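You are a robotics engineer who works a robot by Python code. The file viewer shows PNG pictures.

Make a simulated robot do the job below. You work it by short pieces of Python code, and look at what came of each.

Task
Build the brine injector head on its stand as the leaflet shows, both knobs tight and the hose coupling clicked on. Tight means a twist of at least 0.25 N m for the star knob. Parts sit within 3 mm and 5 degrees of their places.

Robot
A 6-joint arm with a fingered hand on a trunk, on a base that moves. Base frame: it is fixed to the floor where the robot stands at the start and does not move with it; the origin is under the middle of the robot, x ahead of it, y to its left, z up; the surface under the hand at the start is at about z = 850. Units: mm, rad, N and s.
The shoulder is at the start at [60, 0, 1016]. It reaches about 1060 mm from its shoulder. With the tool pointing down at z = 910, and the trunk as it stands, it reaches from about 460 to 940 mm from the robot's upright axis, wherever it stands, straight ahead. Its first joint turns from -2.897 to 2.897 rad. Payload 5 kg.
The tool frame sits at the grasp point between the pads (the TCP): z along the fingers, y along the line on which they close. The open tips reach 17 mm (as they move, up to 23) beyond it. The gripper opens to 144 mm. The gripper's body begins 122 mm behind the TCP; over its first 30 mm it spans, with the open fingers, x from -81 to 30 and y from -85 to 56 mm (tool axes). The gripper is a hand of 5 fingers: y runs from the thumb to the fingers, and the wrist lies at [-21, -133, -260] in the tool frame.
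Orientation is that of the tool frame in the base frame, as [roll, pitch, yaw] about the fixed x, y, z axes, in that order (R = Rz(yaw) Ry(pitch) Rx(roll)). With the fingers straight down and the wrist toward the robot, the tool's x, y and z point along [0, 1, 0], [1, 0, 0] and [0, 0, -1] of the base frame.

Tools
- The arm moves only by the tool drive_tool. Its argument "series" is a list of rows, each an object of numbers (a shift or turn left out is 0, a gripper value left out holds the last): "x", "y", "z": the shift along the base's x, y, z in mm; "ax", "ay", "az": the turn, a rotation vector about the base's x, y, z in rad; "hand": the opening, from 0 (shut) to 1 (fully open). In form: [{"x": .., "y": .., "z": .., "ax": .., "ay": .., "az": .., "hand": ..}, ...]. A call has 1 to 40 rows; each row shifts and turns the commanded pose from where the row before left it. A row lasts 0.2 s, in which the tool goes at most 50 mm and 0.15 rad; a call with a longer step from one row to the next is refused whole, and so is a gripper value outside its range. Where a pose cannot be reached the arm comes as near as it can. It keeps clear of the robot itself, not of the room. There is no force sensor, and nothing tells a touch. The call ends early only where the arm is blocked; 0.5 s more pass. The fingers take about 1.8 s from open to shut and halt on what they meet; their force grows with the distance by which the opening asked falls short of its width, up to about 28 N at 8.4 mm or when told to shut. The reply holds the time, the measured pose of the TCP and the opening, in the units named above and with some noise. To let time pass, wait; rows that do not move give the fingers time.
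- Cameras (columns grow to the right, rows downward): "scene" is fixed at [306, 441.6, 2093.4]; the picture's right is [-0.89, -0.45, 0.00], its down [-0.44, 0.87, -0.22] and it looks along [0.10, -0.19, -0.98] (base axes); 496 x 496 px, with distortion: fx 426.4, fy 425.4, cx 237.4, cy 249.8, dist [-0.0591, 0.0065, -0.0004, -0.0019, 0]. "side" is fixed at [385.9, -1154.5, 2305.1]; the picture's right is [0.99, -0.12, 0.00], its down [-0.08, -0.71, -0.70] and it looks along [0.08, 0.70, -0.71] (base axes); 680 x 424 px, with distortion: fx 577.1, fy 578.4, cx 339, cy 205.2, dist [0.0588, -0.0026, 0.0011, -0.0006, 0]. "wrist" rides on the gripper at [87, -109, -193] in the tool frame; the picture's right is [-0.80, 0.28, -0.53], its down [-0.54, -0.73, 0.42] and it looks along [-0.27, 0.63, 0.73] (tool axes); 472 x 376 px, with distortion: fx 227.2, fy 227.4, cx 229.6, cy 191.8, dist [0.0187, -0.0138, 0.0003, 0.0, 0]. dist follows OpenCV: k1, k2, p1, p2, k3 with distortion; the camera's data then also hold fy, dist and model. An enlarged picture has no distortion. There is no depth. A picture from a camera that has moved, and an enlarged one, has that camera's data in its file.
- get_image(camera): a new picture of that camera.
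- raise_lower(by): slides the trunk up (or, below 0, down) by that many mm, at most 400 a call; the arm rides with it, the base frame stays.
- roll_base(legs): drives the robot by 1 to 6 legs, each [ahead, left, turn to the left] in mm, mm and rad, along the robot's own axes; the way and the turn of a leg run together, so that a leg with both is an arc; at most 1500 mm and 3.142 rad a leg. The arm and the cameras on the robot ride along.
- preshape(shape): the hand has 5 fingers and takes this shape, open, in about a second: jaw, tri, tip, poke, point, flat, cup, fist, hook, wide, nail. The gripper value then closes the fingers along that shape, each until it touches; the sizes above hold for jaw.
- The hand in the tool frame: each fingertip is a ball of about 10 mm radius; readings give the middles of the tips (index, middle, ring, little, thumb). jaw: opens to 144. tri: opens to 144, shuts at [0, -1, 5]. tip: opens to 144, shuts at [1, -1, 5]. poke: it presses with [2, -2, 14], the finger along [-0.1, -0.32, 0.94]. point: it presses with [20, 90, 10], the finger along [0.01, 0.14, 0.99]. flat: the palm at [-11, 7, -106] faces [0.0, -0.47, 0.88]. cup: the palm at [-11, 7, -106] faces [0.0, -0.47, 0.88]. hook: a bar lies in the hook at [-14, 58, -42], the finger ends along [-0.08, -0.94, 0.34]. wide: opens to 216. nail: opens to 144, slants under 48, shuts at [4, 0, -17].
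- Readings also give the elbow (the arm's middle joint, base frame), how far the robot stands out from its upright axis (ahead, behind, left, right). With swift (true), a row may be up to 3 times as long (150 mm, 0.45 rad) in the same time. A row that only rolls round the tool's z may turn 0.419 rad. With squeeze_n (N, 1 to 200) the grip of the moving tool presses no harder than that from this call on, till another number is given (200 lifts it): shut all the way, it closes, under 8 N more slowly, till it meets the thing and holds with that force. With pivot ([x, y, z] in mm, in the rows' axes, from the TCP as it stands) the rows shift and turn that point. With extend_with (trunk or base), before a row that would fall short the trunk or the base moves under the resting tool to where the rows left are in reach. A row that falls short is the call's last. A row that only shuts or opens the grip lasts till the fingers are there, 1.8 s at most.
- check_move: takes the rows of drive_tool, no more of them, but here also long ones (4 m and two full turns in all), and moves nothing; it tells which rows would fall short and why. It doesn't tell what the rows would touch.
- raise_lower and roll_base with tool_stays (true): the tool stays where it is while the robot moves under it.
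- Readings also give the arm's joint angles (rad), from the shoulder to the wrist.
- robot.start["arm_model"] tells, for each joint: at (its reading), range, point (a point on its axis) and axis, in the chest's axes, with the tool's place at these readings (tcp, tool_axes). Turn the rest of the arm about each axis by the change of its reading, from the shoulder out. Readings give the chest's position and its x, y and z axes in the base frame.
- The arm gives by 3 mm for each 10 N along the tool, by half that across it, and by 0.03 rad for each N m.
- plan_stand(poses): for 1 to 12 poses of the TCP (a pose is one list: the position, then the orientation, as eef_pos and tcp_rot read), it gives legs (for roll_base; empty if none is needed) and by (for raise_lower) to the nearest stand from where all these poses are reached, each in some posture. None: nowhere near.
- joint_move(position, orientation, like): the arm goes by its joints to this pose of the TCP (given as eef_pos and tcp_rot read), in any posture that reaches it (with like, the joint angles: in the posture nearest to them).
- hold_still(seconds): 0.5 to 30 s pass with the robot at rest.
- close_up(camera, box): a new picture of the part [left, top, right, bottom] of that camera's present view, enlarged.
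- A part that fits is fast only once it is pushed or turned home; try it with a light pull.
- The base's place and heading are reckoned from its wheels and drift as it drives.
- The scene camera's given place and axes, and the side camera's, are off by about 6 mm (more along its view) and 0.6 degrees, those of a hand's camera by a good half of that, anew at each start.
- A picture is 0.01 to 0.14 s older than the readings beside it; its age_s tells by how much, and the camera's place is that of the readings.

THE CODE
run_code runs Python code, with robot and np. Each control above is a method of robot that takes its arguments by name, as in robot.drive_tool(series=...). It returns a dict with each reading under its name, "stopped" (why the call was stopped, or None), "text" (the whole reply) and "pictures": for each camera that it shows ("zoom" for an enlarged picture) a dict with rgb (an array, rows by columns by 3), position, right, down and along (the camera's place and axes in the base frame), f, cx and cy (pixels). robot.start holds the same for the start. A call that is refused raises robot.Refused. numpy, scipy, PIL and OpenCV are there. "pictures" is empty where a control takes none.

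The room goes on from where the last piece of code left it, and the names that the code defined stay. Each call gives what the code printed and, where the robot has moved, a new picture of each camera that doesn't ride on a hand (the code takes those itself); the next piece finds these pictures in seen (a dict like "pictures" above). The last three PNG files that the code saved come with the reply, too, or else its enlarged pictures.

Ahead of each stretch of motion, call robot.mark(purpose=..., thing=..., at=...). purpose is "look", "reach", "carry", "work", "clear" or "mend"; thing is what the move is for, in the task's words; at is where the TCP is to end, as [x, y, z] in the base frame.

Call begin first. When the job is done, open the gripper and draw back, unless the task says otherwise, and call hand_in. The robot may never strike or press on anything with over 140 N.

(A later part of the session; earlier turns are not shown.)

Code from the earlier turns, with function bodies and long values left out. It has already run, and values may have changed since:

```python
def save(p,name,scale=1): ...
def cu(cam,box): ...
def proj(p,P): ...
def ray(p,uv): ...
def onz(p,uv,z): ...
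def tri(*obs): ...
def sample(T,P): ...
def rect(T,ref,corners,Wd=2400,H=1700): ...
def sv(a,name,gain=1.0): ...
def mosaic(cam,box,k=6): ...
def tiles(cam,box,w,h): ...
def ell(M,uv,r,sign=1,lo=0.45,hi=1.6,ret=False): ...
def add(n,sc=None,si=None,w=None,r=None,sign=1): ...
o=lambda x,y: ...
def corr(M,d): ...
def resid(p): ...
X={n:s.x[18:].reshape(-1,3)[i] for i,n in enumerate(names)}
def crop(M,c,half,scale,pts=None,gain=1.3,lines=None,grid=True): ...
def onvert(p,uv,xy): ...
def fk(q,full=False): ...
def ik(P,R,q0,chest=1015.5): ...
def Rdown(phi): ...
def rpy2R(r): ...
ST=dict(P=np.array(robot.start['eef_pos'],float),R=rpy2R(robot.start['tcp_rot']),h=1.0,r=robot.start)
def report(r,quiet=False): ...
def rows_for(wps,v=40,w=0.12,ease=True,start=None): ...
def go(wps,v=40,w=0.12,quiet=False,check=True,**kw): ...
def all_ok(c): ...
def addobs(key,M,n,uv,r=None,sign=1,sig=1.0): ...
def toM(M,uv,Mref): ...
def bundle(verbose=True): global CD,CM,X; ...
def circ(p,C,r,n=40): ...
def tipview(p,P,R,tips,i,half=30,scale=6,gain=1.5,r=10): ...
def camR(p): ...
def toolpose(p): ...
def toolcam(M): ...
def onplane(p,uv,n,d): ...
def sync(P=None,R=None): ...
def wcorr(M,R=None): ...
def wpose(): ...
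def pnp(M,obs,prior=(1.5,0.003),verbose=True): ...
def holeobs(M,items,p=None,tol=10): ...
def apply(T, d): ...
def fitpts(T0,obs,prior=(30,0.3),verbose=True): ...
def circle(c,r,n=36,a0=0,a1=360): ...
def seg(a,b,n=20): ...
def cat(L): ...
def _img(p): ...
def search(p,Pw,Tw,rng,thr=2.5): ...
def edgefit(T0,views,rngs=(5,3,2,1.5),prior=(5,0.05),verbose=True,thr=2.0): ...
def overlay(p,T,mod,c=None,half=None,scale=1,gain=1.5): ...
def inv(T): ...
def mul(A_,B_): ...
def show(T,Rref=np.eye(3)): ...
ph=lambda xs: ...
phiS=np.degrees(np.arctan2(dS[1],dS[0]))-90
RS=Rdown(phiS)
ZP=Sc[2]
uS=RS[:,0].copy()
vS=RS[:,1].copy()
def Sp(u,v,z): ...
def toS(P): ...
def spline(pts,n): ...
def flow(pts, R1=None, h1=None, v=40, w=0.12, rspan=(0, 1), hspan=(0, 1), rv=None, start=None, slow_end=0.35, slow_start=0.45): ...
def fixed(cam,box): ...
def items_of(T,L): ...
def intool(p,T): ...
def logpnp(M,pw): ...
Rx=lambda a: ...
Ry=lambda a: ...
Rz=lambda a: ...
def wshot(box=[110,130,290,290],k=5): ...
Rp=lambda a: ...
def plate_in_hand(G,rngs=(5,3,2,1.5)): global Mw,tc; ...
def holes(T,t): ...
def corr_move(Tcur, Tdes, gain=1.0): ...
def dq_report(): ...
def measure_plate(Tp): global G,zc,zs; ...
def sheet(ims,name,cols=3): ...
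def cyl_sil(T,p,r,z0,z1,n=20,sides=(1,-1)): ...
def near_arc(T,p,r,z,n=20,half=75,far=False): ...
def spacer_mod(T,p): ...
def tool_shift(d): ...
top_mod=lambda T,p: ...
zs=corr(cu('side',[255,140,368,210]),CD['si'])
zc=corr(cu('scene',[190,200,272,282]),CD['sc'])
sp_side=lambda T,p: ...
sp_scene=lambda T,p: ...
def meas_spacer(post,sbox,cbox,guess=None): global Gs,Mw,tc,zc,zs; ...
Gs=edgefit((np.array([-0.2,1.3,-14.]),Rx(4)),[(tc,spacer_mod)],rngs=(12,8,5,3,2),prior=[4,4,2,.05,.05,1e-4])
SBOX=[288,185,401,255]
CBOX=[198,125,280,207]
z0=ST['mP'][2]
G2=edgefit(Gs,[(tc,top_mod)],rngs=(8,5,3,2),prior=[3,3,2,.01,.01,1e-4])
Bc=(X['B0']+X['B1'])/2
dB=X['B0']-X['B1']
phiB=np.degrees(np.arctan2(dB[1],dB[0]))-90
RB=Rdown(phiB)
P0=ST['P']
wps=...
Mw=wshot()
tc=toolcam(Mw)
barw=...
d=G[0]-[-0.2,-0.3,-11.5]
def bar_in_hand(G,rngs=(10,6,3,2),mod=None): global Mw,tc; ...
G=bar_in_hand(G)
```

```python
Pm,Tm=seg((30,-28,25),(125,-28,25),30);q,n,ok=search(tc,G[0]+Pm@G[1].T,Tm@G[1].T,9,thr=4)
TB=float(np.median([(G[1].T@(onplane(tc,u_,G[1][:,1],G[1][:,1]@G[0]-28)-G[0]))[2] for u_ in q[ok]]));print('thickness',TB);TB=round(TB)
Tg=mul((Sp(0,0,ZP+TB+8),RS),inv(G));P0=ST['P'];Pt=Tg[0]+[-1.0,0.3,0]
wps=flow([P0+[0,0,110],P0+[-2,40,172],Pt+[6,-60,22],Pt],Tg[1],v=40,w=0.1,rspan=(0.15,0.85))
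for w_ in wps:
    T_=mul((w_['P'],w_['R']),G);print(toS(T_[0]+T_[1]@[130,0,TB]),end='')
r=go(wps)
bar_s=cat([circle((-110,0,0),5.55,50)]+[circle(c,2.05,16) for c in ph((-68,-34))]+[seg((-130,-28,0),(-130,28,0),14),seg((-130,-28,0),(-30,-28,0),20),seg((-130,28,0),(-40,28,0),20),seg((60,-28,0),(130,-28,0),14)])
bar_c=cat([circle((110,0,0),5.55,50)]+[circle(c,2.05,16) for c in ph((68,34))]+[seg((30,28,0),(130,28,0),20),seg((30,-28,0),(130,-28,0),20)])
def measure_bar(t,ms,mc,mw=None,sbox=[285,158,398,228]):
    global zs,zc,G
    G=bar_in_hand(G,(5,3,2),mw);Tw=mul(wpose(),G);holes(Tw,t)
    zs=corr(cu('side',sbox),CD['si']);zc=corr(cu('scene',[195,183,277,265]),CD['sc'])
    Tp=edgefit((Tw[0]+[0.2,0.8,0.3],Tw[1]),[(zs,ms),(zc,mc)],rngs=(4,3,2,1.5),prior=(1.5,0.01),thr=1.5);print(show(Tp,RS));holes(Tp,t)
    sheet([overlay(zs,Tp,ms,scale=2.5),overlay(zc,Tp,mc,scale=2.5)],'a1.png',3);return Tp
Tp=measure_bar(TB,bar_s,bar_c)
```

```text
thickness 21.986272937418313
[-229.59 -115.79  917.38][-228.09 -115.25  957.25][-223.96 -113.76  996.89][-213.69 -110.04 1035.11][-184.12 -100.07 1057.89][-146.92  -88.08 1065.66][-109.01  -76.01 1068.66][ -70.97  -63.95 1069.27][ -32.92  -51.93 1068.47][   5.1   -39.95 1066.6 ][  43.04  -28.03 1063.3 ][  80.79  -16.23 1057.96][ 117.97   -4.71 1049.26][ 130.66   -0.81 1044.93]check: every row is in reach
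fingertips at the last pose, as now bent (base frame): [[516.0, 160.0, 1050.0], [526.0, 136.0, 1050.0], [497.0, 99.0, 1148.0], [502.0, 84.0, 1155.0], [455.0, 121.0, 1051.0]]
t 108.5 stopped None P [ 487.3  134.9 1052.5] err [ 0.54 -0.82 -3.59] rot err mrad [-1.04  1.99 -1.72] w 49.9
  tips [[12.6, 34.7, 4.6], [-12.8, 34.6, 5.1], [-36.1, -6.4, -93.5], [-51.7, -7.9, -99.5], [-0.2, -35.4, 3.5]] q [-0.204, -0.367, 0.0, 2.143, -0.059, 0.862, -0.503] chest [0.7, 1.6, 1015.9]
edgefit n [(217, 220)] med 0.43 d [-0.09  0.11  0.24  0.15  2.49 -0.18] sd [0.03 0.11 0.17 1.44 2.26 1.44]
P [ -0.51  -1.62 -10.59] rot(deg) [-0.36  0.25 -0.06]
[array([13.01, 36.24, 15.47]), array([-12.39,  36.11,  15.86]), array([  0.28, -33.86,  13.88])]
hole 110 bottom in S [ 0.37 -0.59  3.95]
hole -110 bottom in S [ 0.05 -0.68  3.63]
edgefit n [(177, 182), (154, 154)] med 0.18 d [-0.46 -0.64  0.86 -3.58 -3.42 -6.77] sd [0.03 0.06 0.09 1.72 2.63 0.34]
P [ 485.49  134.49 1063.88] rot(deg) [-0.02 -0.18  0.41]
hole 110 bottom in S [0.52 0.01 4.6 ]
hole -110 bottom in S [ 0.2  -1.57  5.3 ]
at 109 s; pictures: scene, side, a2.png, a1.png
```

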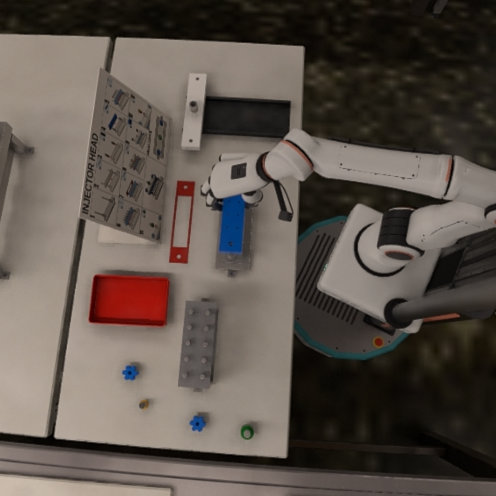

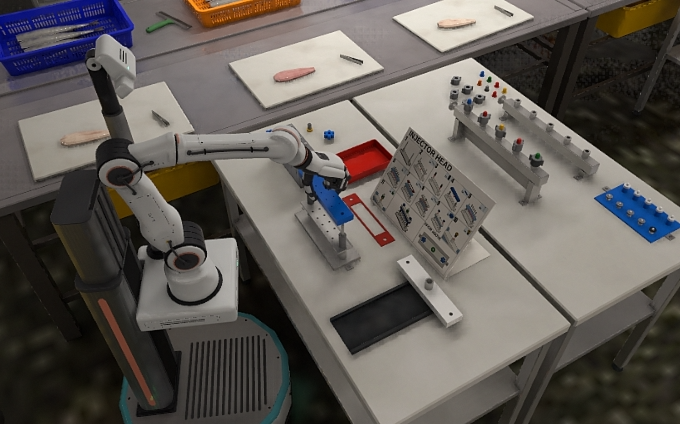

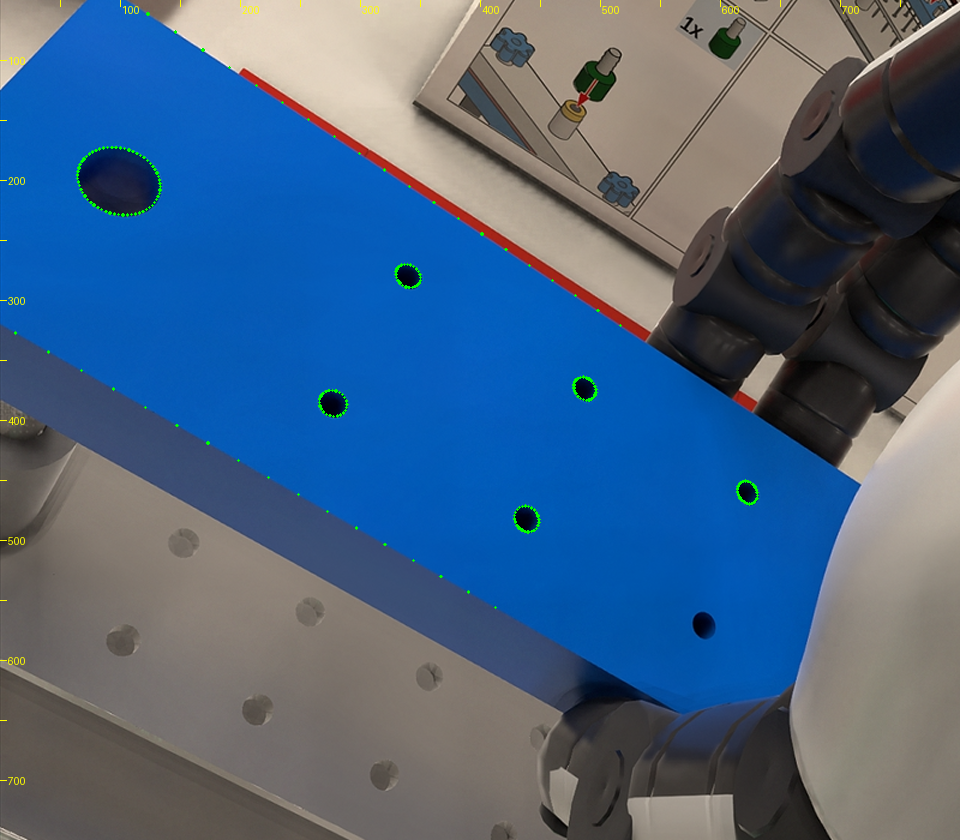

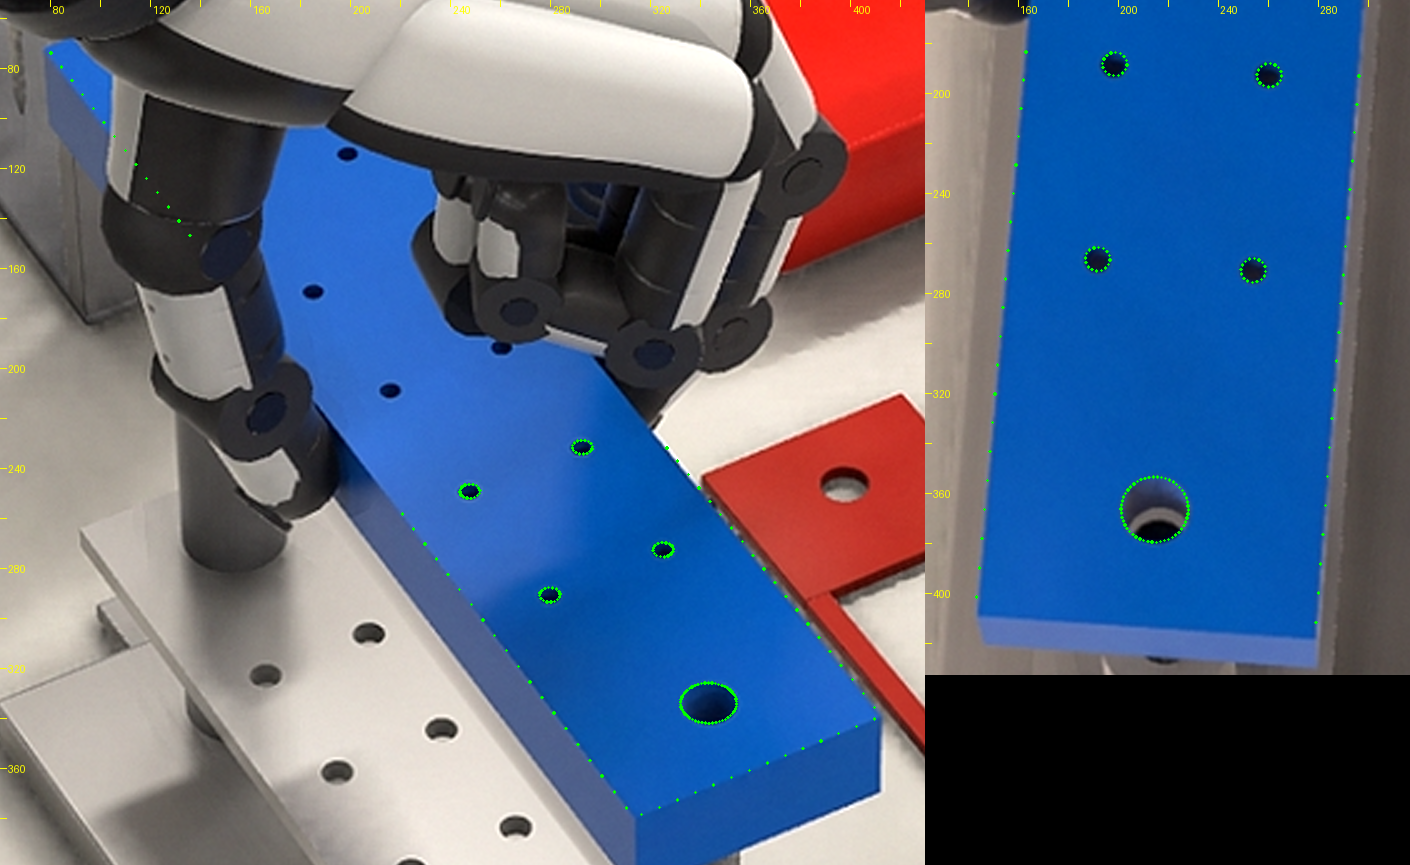

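```python
P,R=corr_move(Tp,(Sp(0,0,0)+[0,0,Tp[0][2]],RS),0.7)
r=go([dict(P=P+[0,0,-3.5],R=R,n=2)],check=False);dq_report()
Tp=measure_bar(TB,bar_s,bar_c)
```

```text
t 109.3 stopped None P [ 487.8  134.6 1050.7] err [ 0.43 -1.08 -1.89] rot err mrad [-2.96  0.85 -6.74] w 49.9
  tips [[12.6, 34.7, 4.6], [-12.8, 34.6, 5.1], [-36.1, -6.4, -93.5], [-51.7, -7.9, -99.5], [-0.2, -35.4, 3.5]] q [-0.201, -0.363, 0.0, 2.145, -0.054, 0.855, -0.506] chest [0.7, 1.6, 1015.9]
cmd dq [  4.21   4.24   0.     5.25  14.46  -8.29 -13.75] meas [ 3.  4.  0.  2.  5. -7. -3.]
edgefit n [(217, 220)] med 0.43 d [ 0.01 -0.01 -0.01 -0.08  0.06  0.53] sd [0.03 0.11 0.18 1.46 2.47 1.58]
P [ -0.5   -1.64 -10.6 ] rot(deg) [-0.36  0.25 -0.03]
[array([13.01, 36.25, 15.49]), array([-12.39,  36.13,  15.88]), array([  0.25, -33.85,  13.89])]
hole 110 bottom in S [-1.55 -0.84  2.44]
hole -110 bottom in S [-1.88 -1.22  2.25]
edgefit n [(176, 182), (154, 154)] med 0.19 d [ 0.13  0.54  0.08 -2.71 -1.77 -5.35] sd [0.03 0.06 0.09 1.75 2.62 0.35]
P [ 486.46  133.76 1061.65] rot(deg) [ 0.05 -0.13  0.4 ]
hole 110 bottom in S [-0.51  0.58  2.47]
hole -110 bottom in S [-0.83 -0.97  2.98]
at 109 s; pictures: scene, side, a2.png, a1.png
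```

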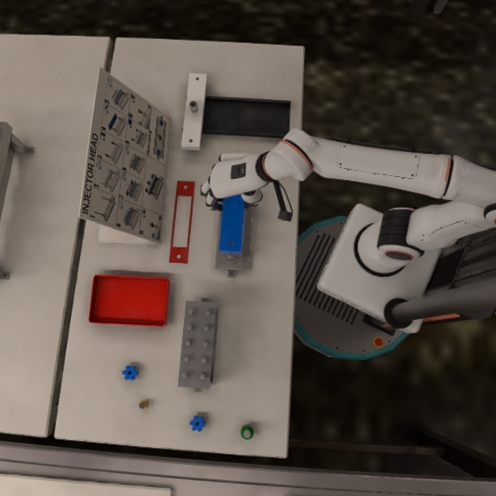

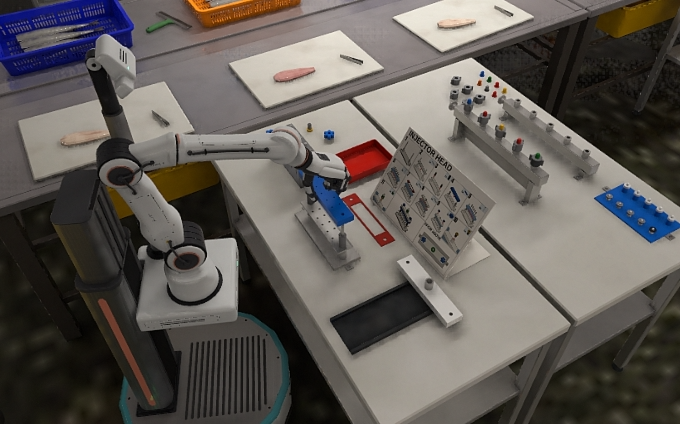

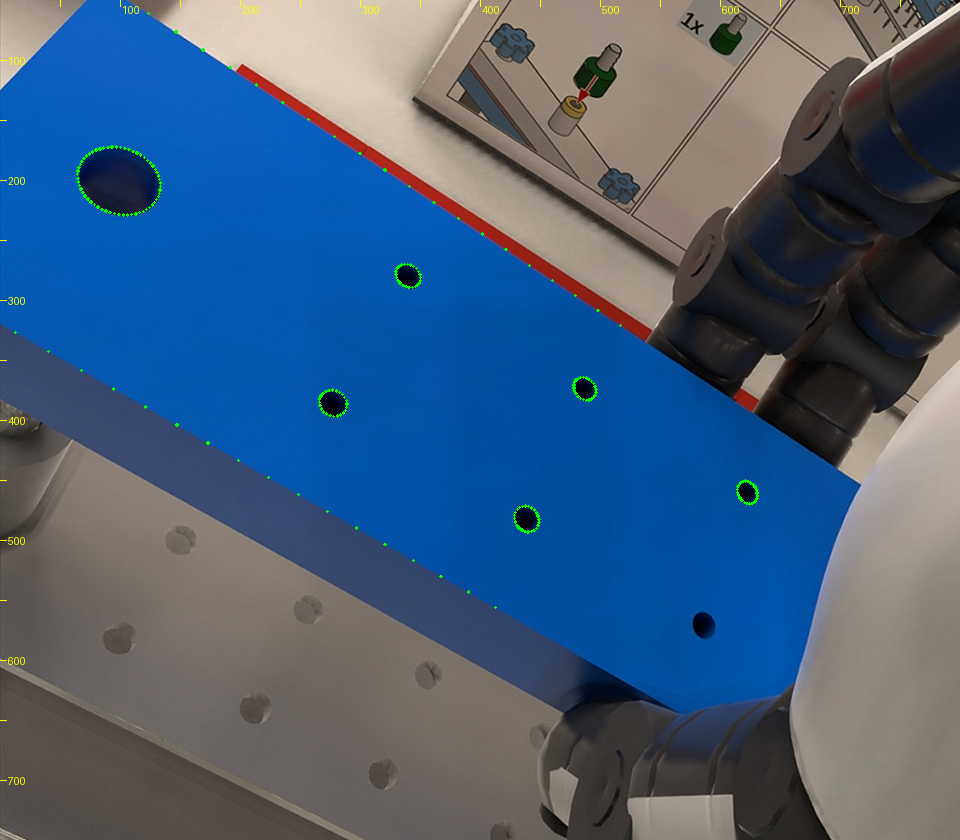

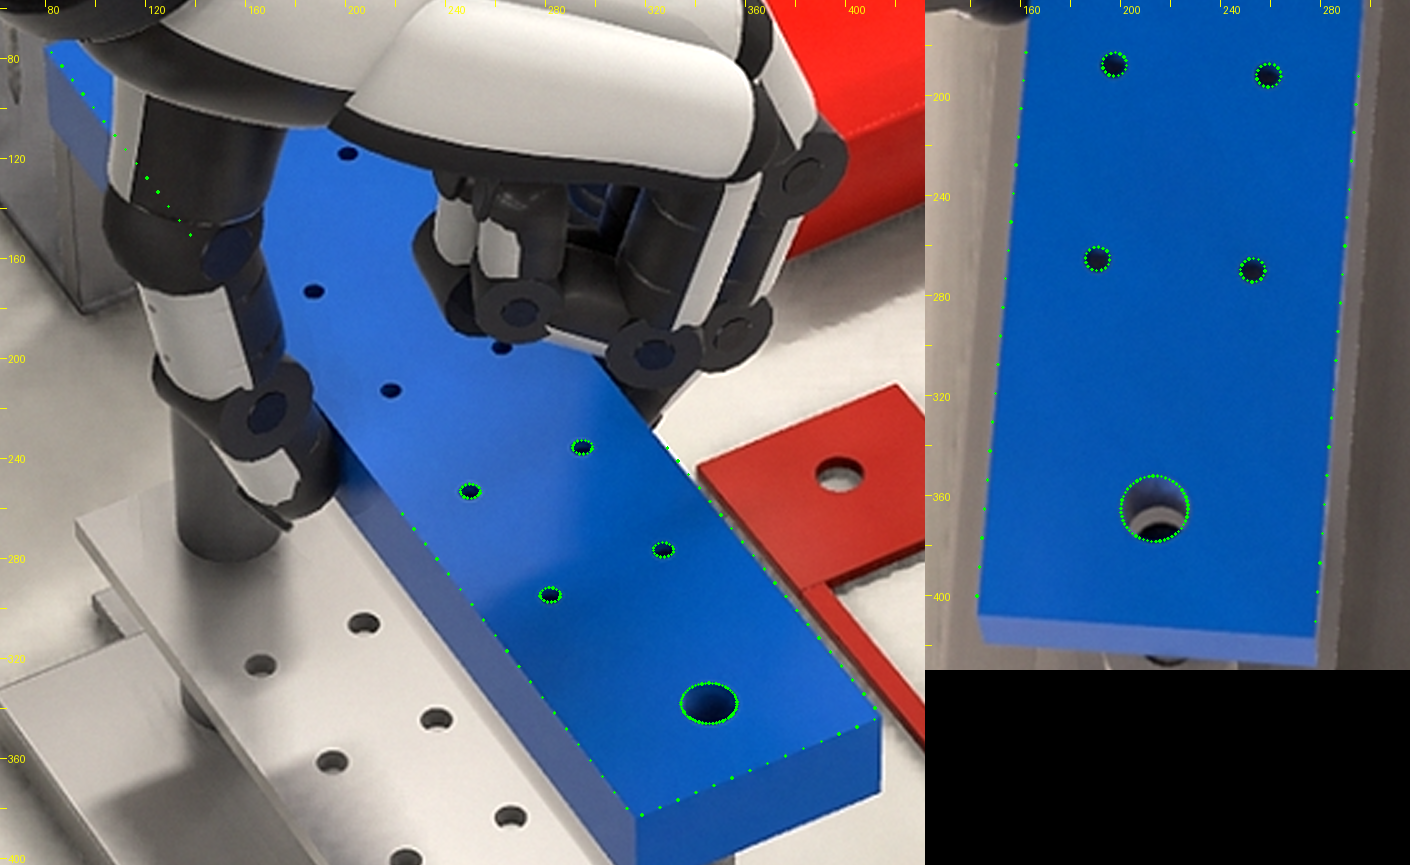

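```python
r=go([dict(P=ST['P']+0.4*uS+[0,0,-2],n=1),dict(P=ST['P']+0.4*uS+[0,0,-10],n=3)],check=False);dq_report()
Tp=measure_bar(TB,bar_s,bar_c)
```

```text
t 110.4 stopped None P [ 490.2  135.3 1040.7] err [ 2.98 -0.75 -1.89] rot err mrad [-2.96  0.85 -6.74] w 49.9
  tips [[12.6, 34.7, 4.6], [-12.8, 34.6, 5.1], [-36.1, -6.4, -93.5], [-51.7, -7.9, -99.5], [-0.2, -35.4, 3.5]] q [-0.204, -0.356, 0.0, 2.164, -0.044, 0.827, -0.501] chest [0.8, 1.6, 1015.9]
cmd dq [ -1.19   3.64   0.    21.61  12.35 -29.68   3.68] meas [ -3.   7.   0.  19.  10. -28.   5.]
edgefit n [(217, 220)] med 0.42 d [-0.1  -0.02  0.08  1.28  4.49 -2.14] sd [0.03 0.1  0.16 1.43 2.1  1.35]
P [ -0.6   -1.66 -10.52] rot(deg) [-0.29  0.51 -0.15]
[array([12.97, 36.32, 15.42]), array([-12.44,  36.15,  15.69]), array([  0.36, -33.81,  13.85])]
hole 110 bottom in S [ 1.24  1.01 -6.8 ]
hole -110 bottom in S [ 0.92  1.01 -8.38]
edgefit n [(177, 182), (154, 154)] med 0.17 d [-0.31 -1.74  0.69  2.7   0.6  -6.06] sd [0.03 0.06 0.08 1.77 2.59 0.35]
P [ 486.9   134.73 1052.32] rot(deg) [0.12 0.57 0.35]
hole 110 bottom in S [ 0.47  1.22 -5.52]
hole -110 bottom in S [ 0.16 -0.11 -7.69]
at 110 s; pictures: scene, side, a2.png, a1.png
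```

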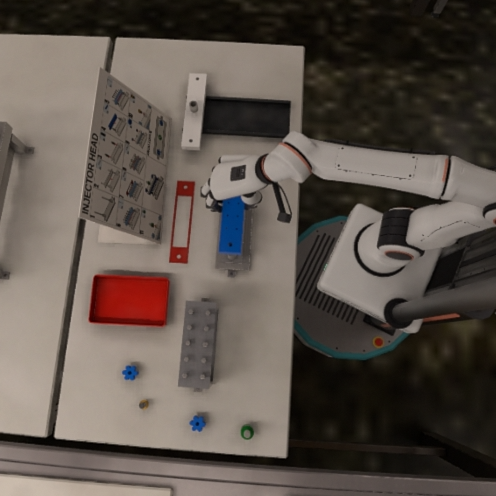

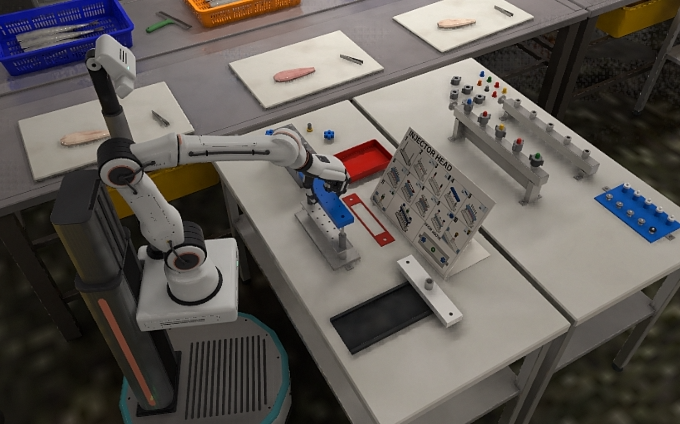

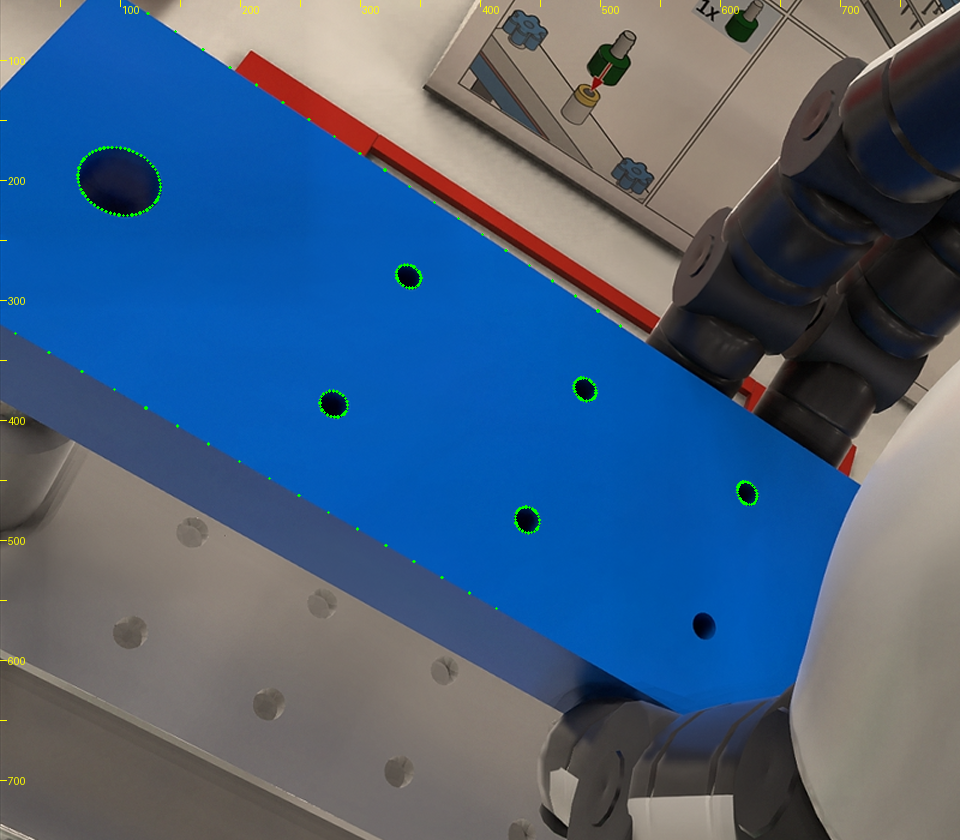

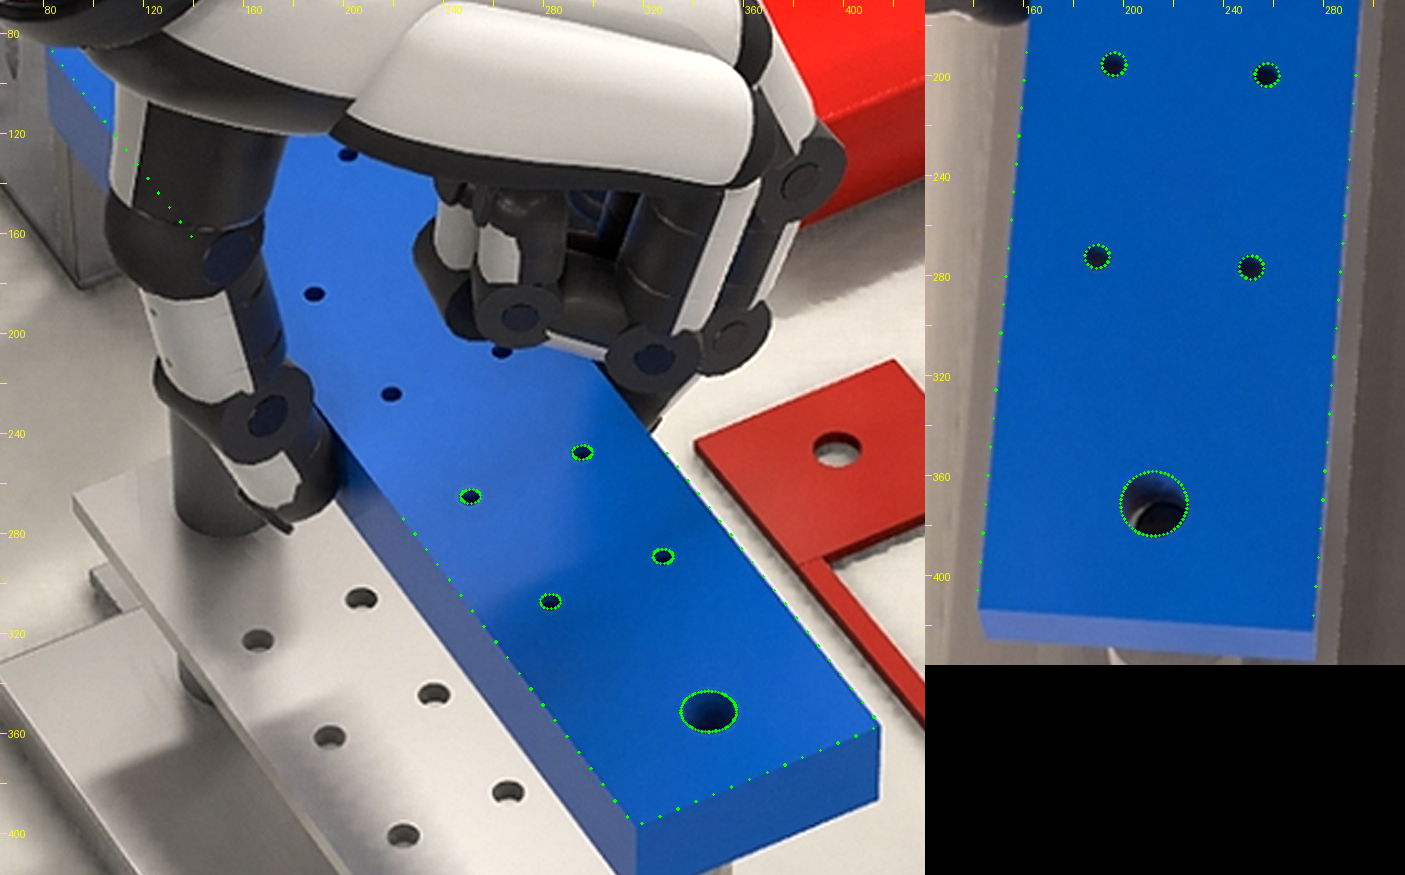

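```python
P0=ST['P']-0.8*vS
r=go([dict(P=P0+[0,0,-12],n=1),dict(P=P0+[0,0,-53],n=3),dict(P=P0+[0,0,-62],n=2)])
G=bar_in_hand(G,(5,3,2));Tw=mul(wpose(),G);print(show(Tw,RS))
assert abs(Tw[0][2]-991)<3
robot.mark(purpose='clear',thing='blue needle bar',at=[487.,135.,1065.])
r=go([dict(h=0.48,n=1)],check=False)
# rack grid from the measured heads
NP=np.array([X['N%s%d'%(a,i)] for a in 'nf' for i in range(5)]);print(np.array([toS(p_) for p_ in NP]))
RK={(a,i):Sp(280.2+40*i,48.2+44*(a=='f'),989.3) for a in 'nf' for i in range(5)}
Rk=Rdown(phiS+30)
N0=X['Nn0'];robot.mark(purpose='reach',thing='needle',at=[float(N0[0]),float(N0[1]),989.])
P0=ST['P'];Pt=N0-Rk@np.array([0,2.5,28])+[-1,1,0]
wps=flow([P0+[0,0,70],P0+[0,10,115],Pt+[8,-40,75],Pt],Rk,0.16,v=45,w=0.13,rspan=(0.2,0.85),hspan=(0.25,0.8))
for w_ in wps: print(toS(w_['P']),end='')
r=go(wps)
Mw=wshot([150,170,270,290],6);tc=toolcam(Mw);sv(Mw['rgb'],'a1.png',1.6)
zs=corr(cu('side',[275,172,388,242]),CD['si']);zc=corr(mosaic('scene',[195,160,277,265]),CD['sc'])
ball=cat([circle(c,2.05,16) for c in ph((-68,-34,0,34,68))]+[seg((-130,28,0),(130,28,0),40),seg((-130,-28,0),(130,-28,0),40)])
Tbar=edgefit((Sp(0,0,991.1),RS),[(zs,ball),(zc,ball)],rngs=(3,2,1.5),prior=(1,0.01),thr=1.5);print(show(Tbar,RS),toS(Tbar[0]))
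sheet([overlay(zs,Tbar,ball,scale=2),overlay(zc,Tbar,ball,scale=1.6)],'a2.png')
```

```text
check: every row is in reach
fingertips at the last pose, as now bent (base frame): [[515.0, 161.0, 974.0], [525.0, 137.0, 974.0], [497.0, 99.0, 1072.0], [502.0, 84.0, 1079.0], [455.0, 121.0, 976.0]]
t 112.1 stopped None P [487.2 133.3 988.9] err [ 0.72 -2.44  8.31] rot err mrad [ -3.5  -28.86  -6.57] w 33.3
  tips [[10.5, 23.4, 3.9], [-13.1, 16.0, 2.1], [-35.1, -7.4, -92.7], [-52.5, -7.0, -99.7], [0.7, -23.4, 1.7]] q [-0.208, -0.337, 0.0, 2.286, 0.031, 0.634, -0.487] chest [-2.4, 1.1, 1016.7]
edgefit n [(11, 220)] med 0.38 d [ 0.18 -0.92  0.23  8.46  4.33  5.1 ] sd [ 0.18  0.64  1.05 17.02 21.25 11.43]
P [ -0.41  -2.58 -10.29] rot(deg) [0.2  0.76 0.15]
[array([10.79, 26.  , 14.24]), array([-12.8 ,  18.65,  12.16]), array([  0.9 , -20.79,  12.07])]
P [ 484.2   132.7  1001.13] rot(deg) [-0.63 -0.39  0.24]
Traceback (most recent call last):
  File "code77", line 5, in <module>
    assert abs(Tw[0][2]-991)<3
           ^^^^^^^^^^^^^^^^^^^
AssertionError
at 112 s; pictures: scene, side, a2.png
```

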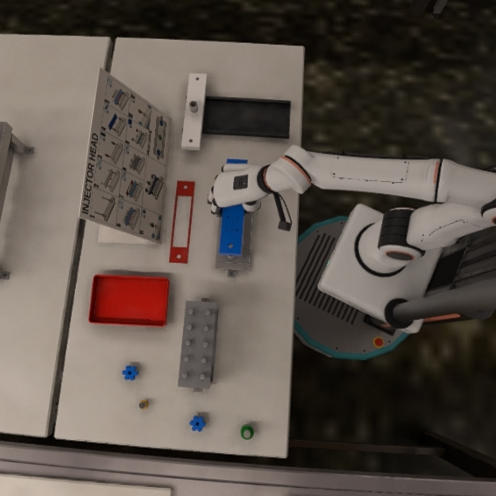

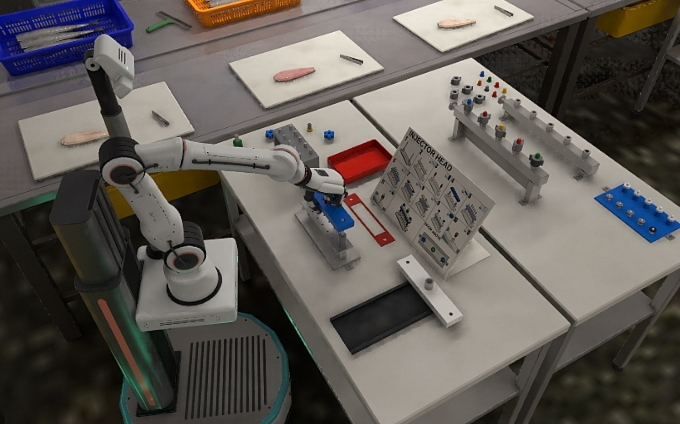

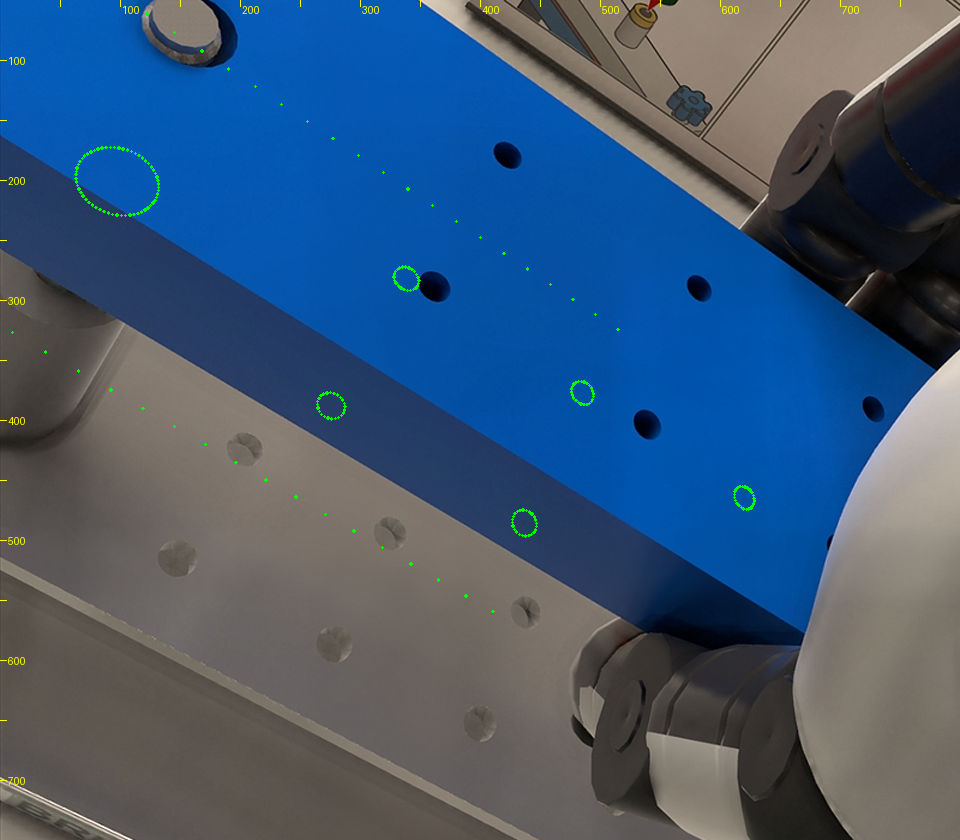

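```python
import inspect
zs=fixed('side',[275,140,410,240]);zc=fixed('scene',[180,170,300,280]);Mw=mosaic('wrist',[60,80,380,340],3)
sheet([crop(zs,np.array(zs['rgb'].shape[1::-1])/2,np.array(zs['rgb'].shape[1::-1])/2,2,gain=1.3)],'a1.png')
sheet([crop(zc,np.array(zc['rgb'].shape[1::-1])/2,np.array(zc['rgb'].shape[1::-1])/2,2,gain=1.3)],'a2.png')
sv(Mw['rgb'],'a3.png',1.3)
print(ST['r']['text'])
```

```text
t: 112.1
eef_pos: [487.2, 133.3, 988.9]
tcp_rot: [3.123, 0.014, 1.965]
width: 33.3
shape: tri
fingertips: [[10.5, 23.4, 3.9], [-13.1, 16.0, 2.1], [-35.1, -7.4, -92.7], [-52.5, -7.0, -99.7], [0.7, -23.4, 1.7]]
joint angles: [-0.208, -0.337, 0.0, 2.286, 0.031, 0.634, -0.487]
elbow: [-15.9, -14.8, 1362.6]
joints allow a turn about the tool's z of: [0.0, -1.92]
trunk travel left (down, up): [-425.0, 165.0]
robot x, y, heading: [-2.0, 0.8, -0.003]
stands out: [566.0, 319.0, 319.0, 319.0]
chest position: [-2.4, 1.1, 1016.7]
chest axes: [[1.0, 0.0, 0.0014], [0.0, 1.0, -0.0003], [-0.0014, 0.0003, 1.0]]
at 112 s; pictures: a1.png, a2.png, a3.png
```

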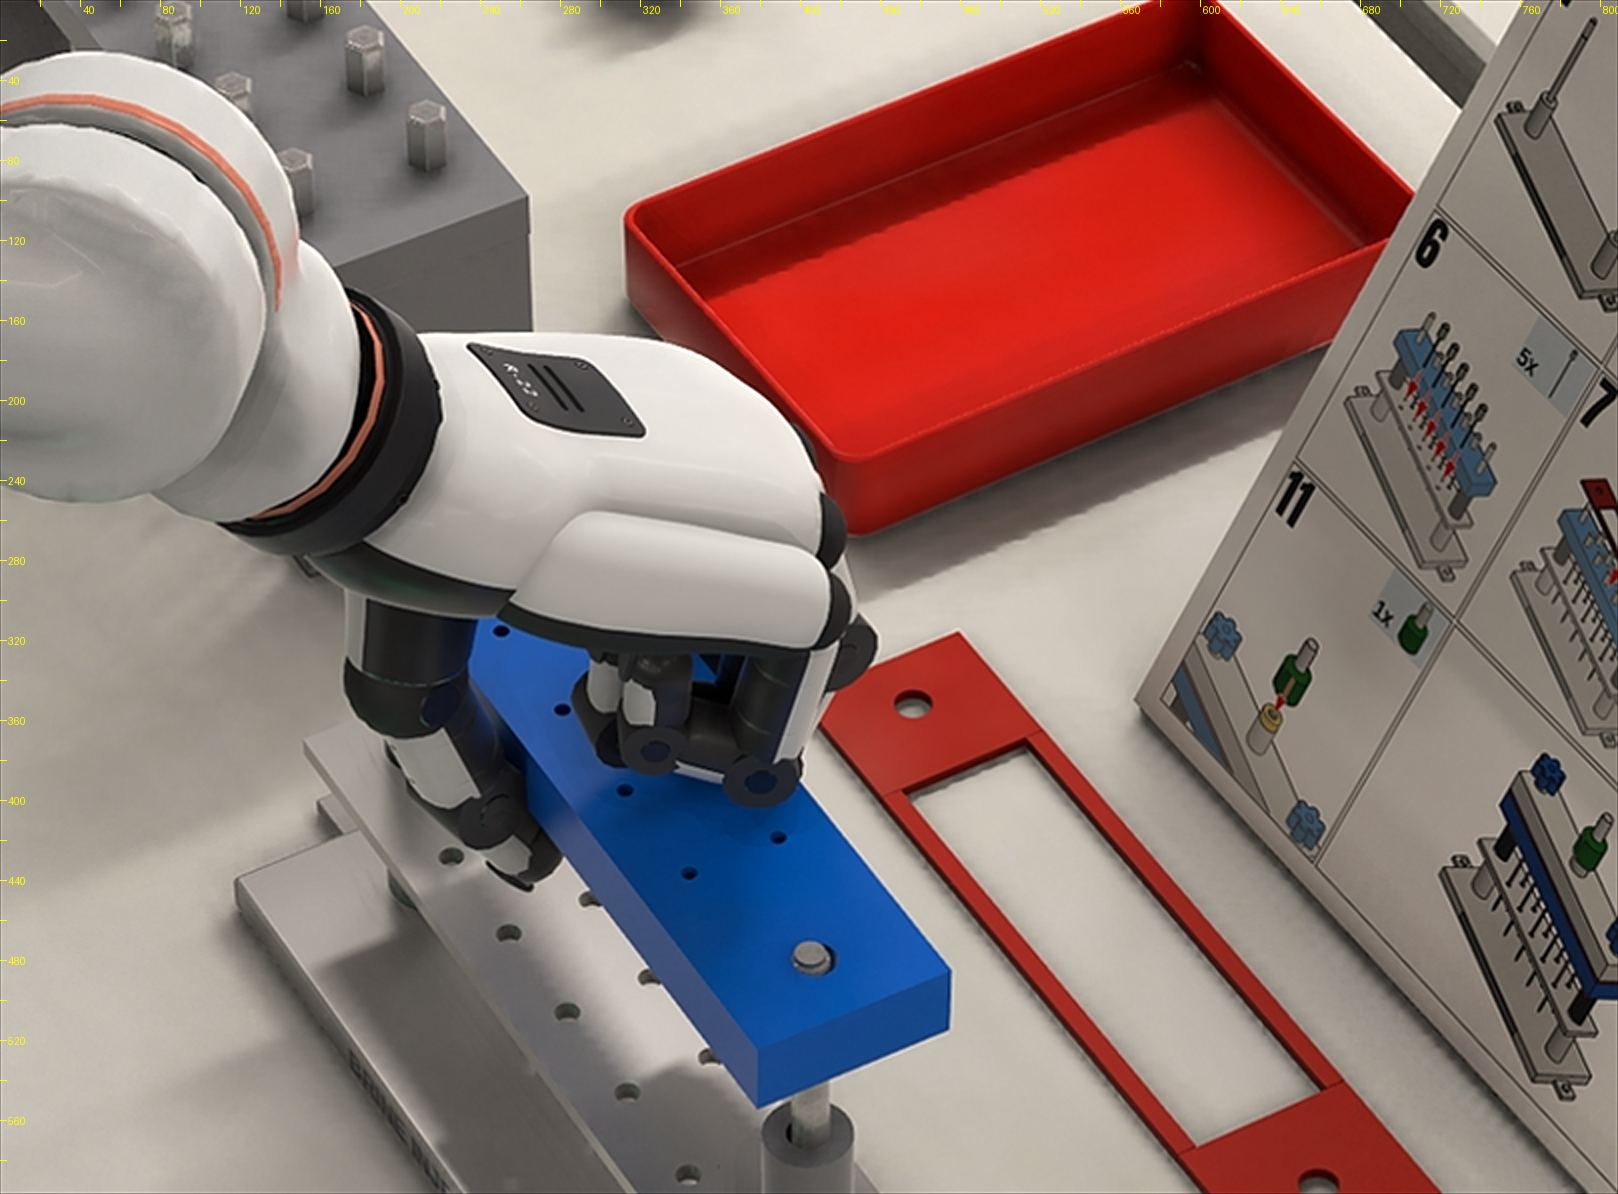

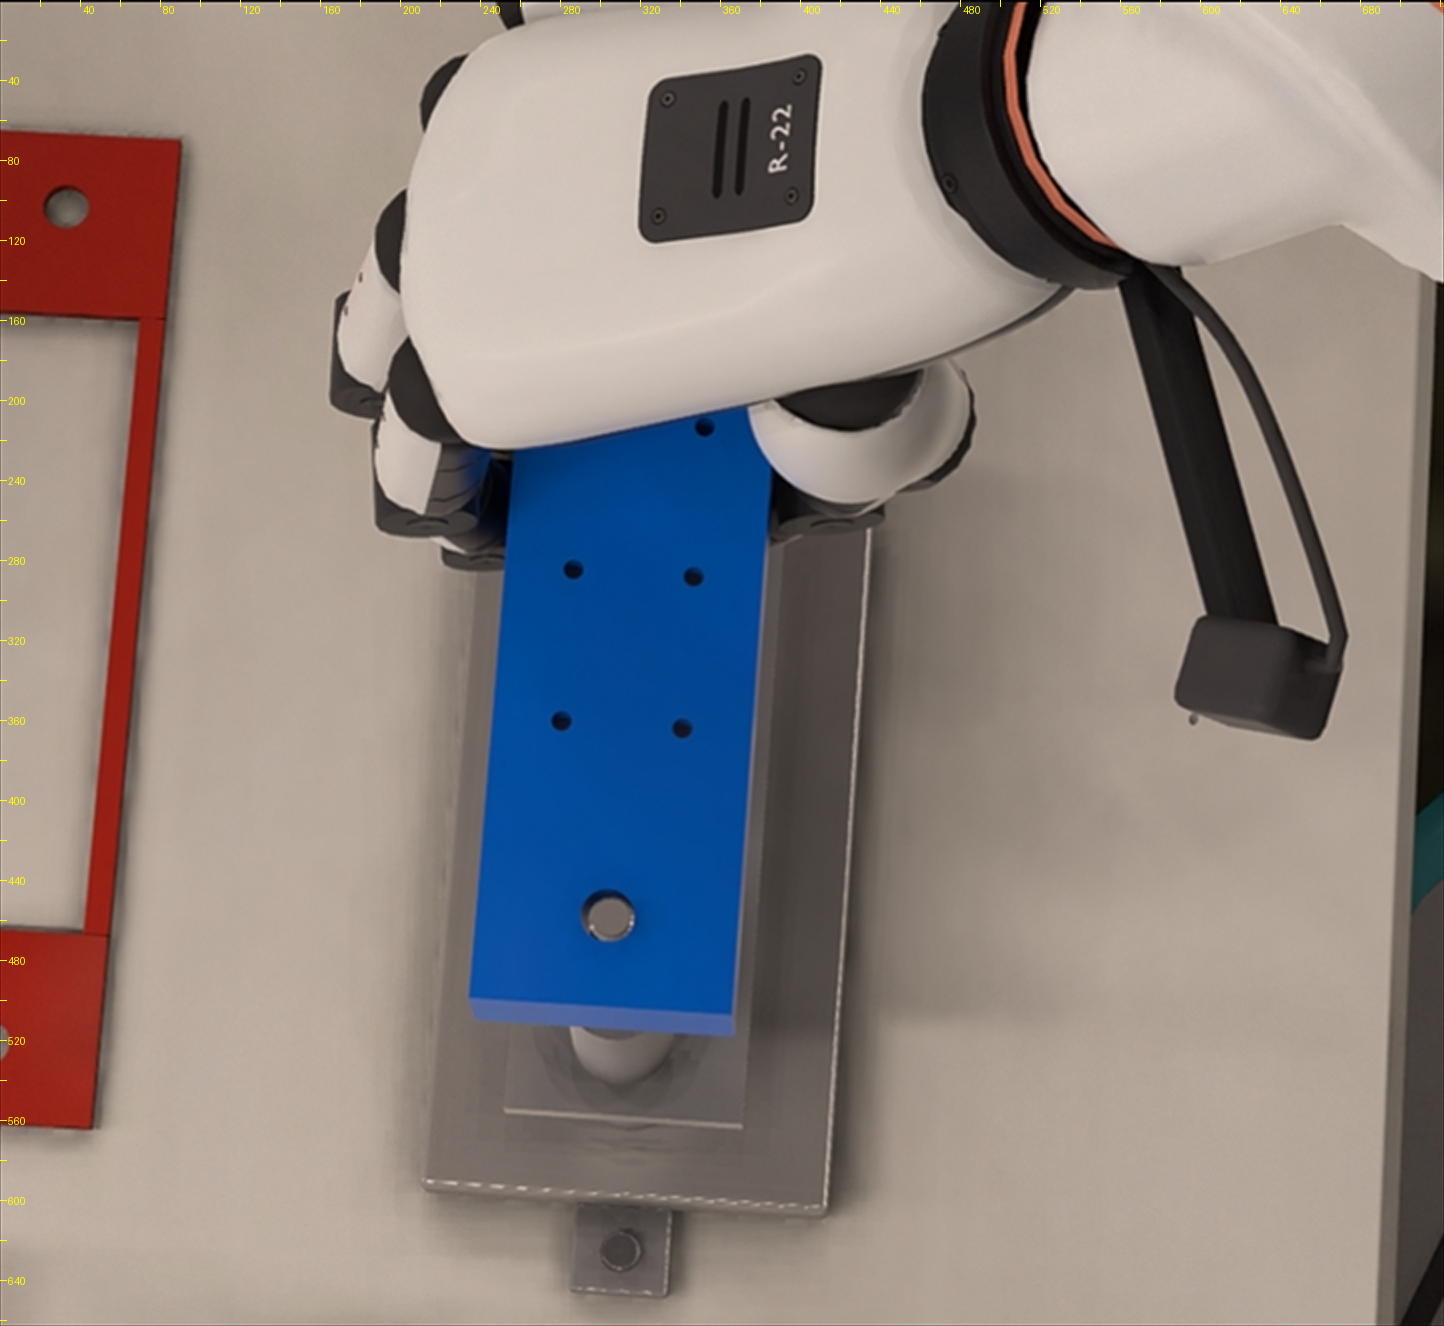

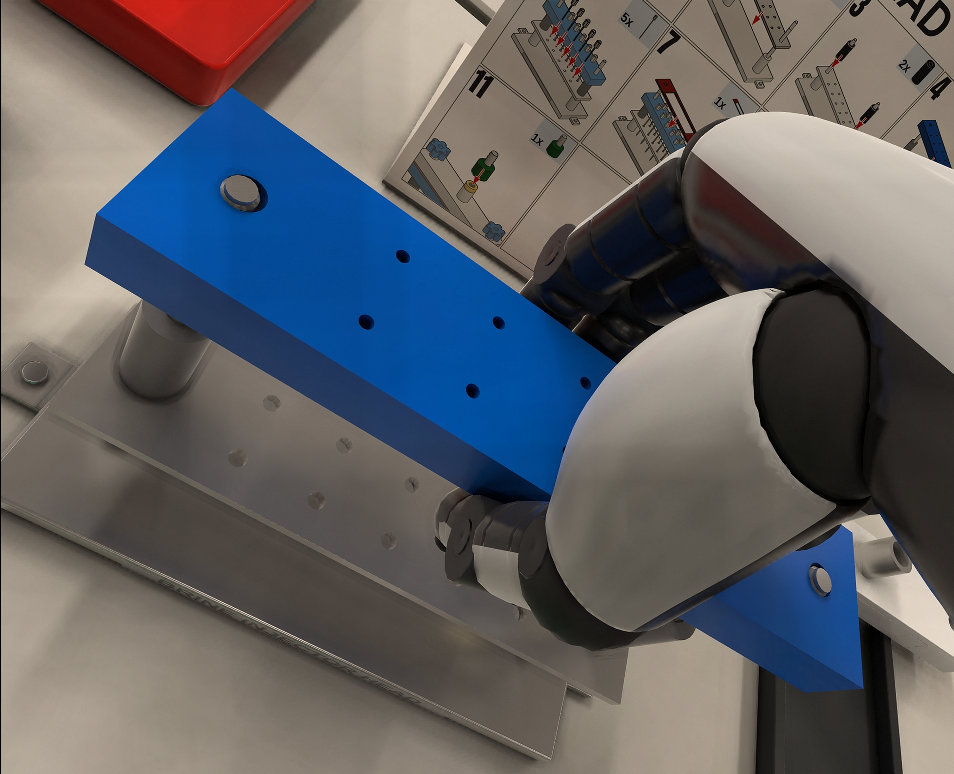

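```python
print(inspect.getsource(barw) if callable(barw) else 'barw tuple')
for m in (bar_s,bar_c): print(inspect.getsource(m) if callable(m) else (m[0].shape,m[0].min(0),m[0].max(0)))
T0=(Sp(0,0.5,1035),RS)
zs=corr(cu('side',[285,165,398,235]),CD['si']);zc=corr(cu('scene',[195,183,277,265]),CD['sc'])
Tp=edgefit(T0,[(zs,bar_s),(zc,bar_c)],rngs=(8,5,3,2,1.5),prior=(3,0.05),thr=1.5);print(show(Tp,RS));holes(Tp,22);holes(Tp,0)
sheet([overlay(zs,Tp,bar_s,scale=2.5),overlay(zc,Tp,bar_c,scale=2.5)],'a1.png',3)
W=wcorr(Mw)
a=cu('wrist',[120,120,200,180]);sv(np.asarray(a['rgb']),'a2.png',1.4)
print(a['rgb'].shape)
```

```text
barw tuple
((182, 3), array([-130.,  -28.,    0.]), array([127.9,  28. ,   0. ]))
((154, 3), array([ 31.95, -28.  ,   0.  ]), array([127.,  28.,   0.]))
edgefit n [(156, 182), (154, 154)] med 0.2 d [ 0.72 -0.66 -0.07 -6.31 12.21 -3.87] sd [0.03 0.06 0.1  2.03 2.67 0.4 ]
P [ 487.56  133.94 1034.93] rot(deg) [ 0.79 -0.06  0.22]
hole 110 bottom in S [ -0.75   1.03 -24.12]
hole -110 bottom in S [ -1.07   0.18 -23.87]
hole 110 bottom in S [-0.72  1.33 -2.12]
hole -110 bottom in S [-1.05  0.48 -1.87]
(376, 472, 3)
at 112 s; pictures: a1.png, a2.png
```

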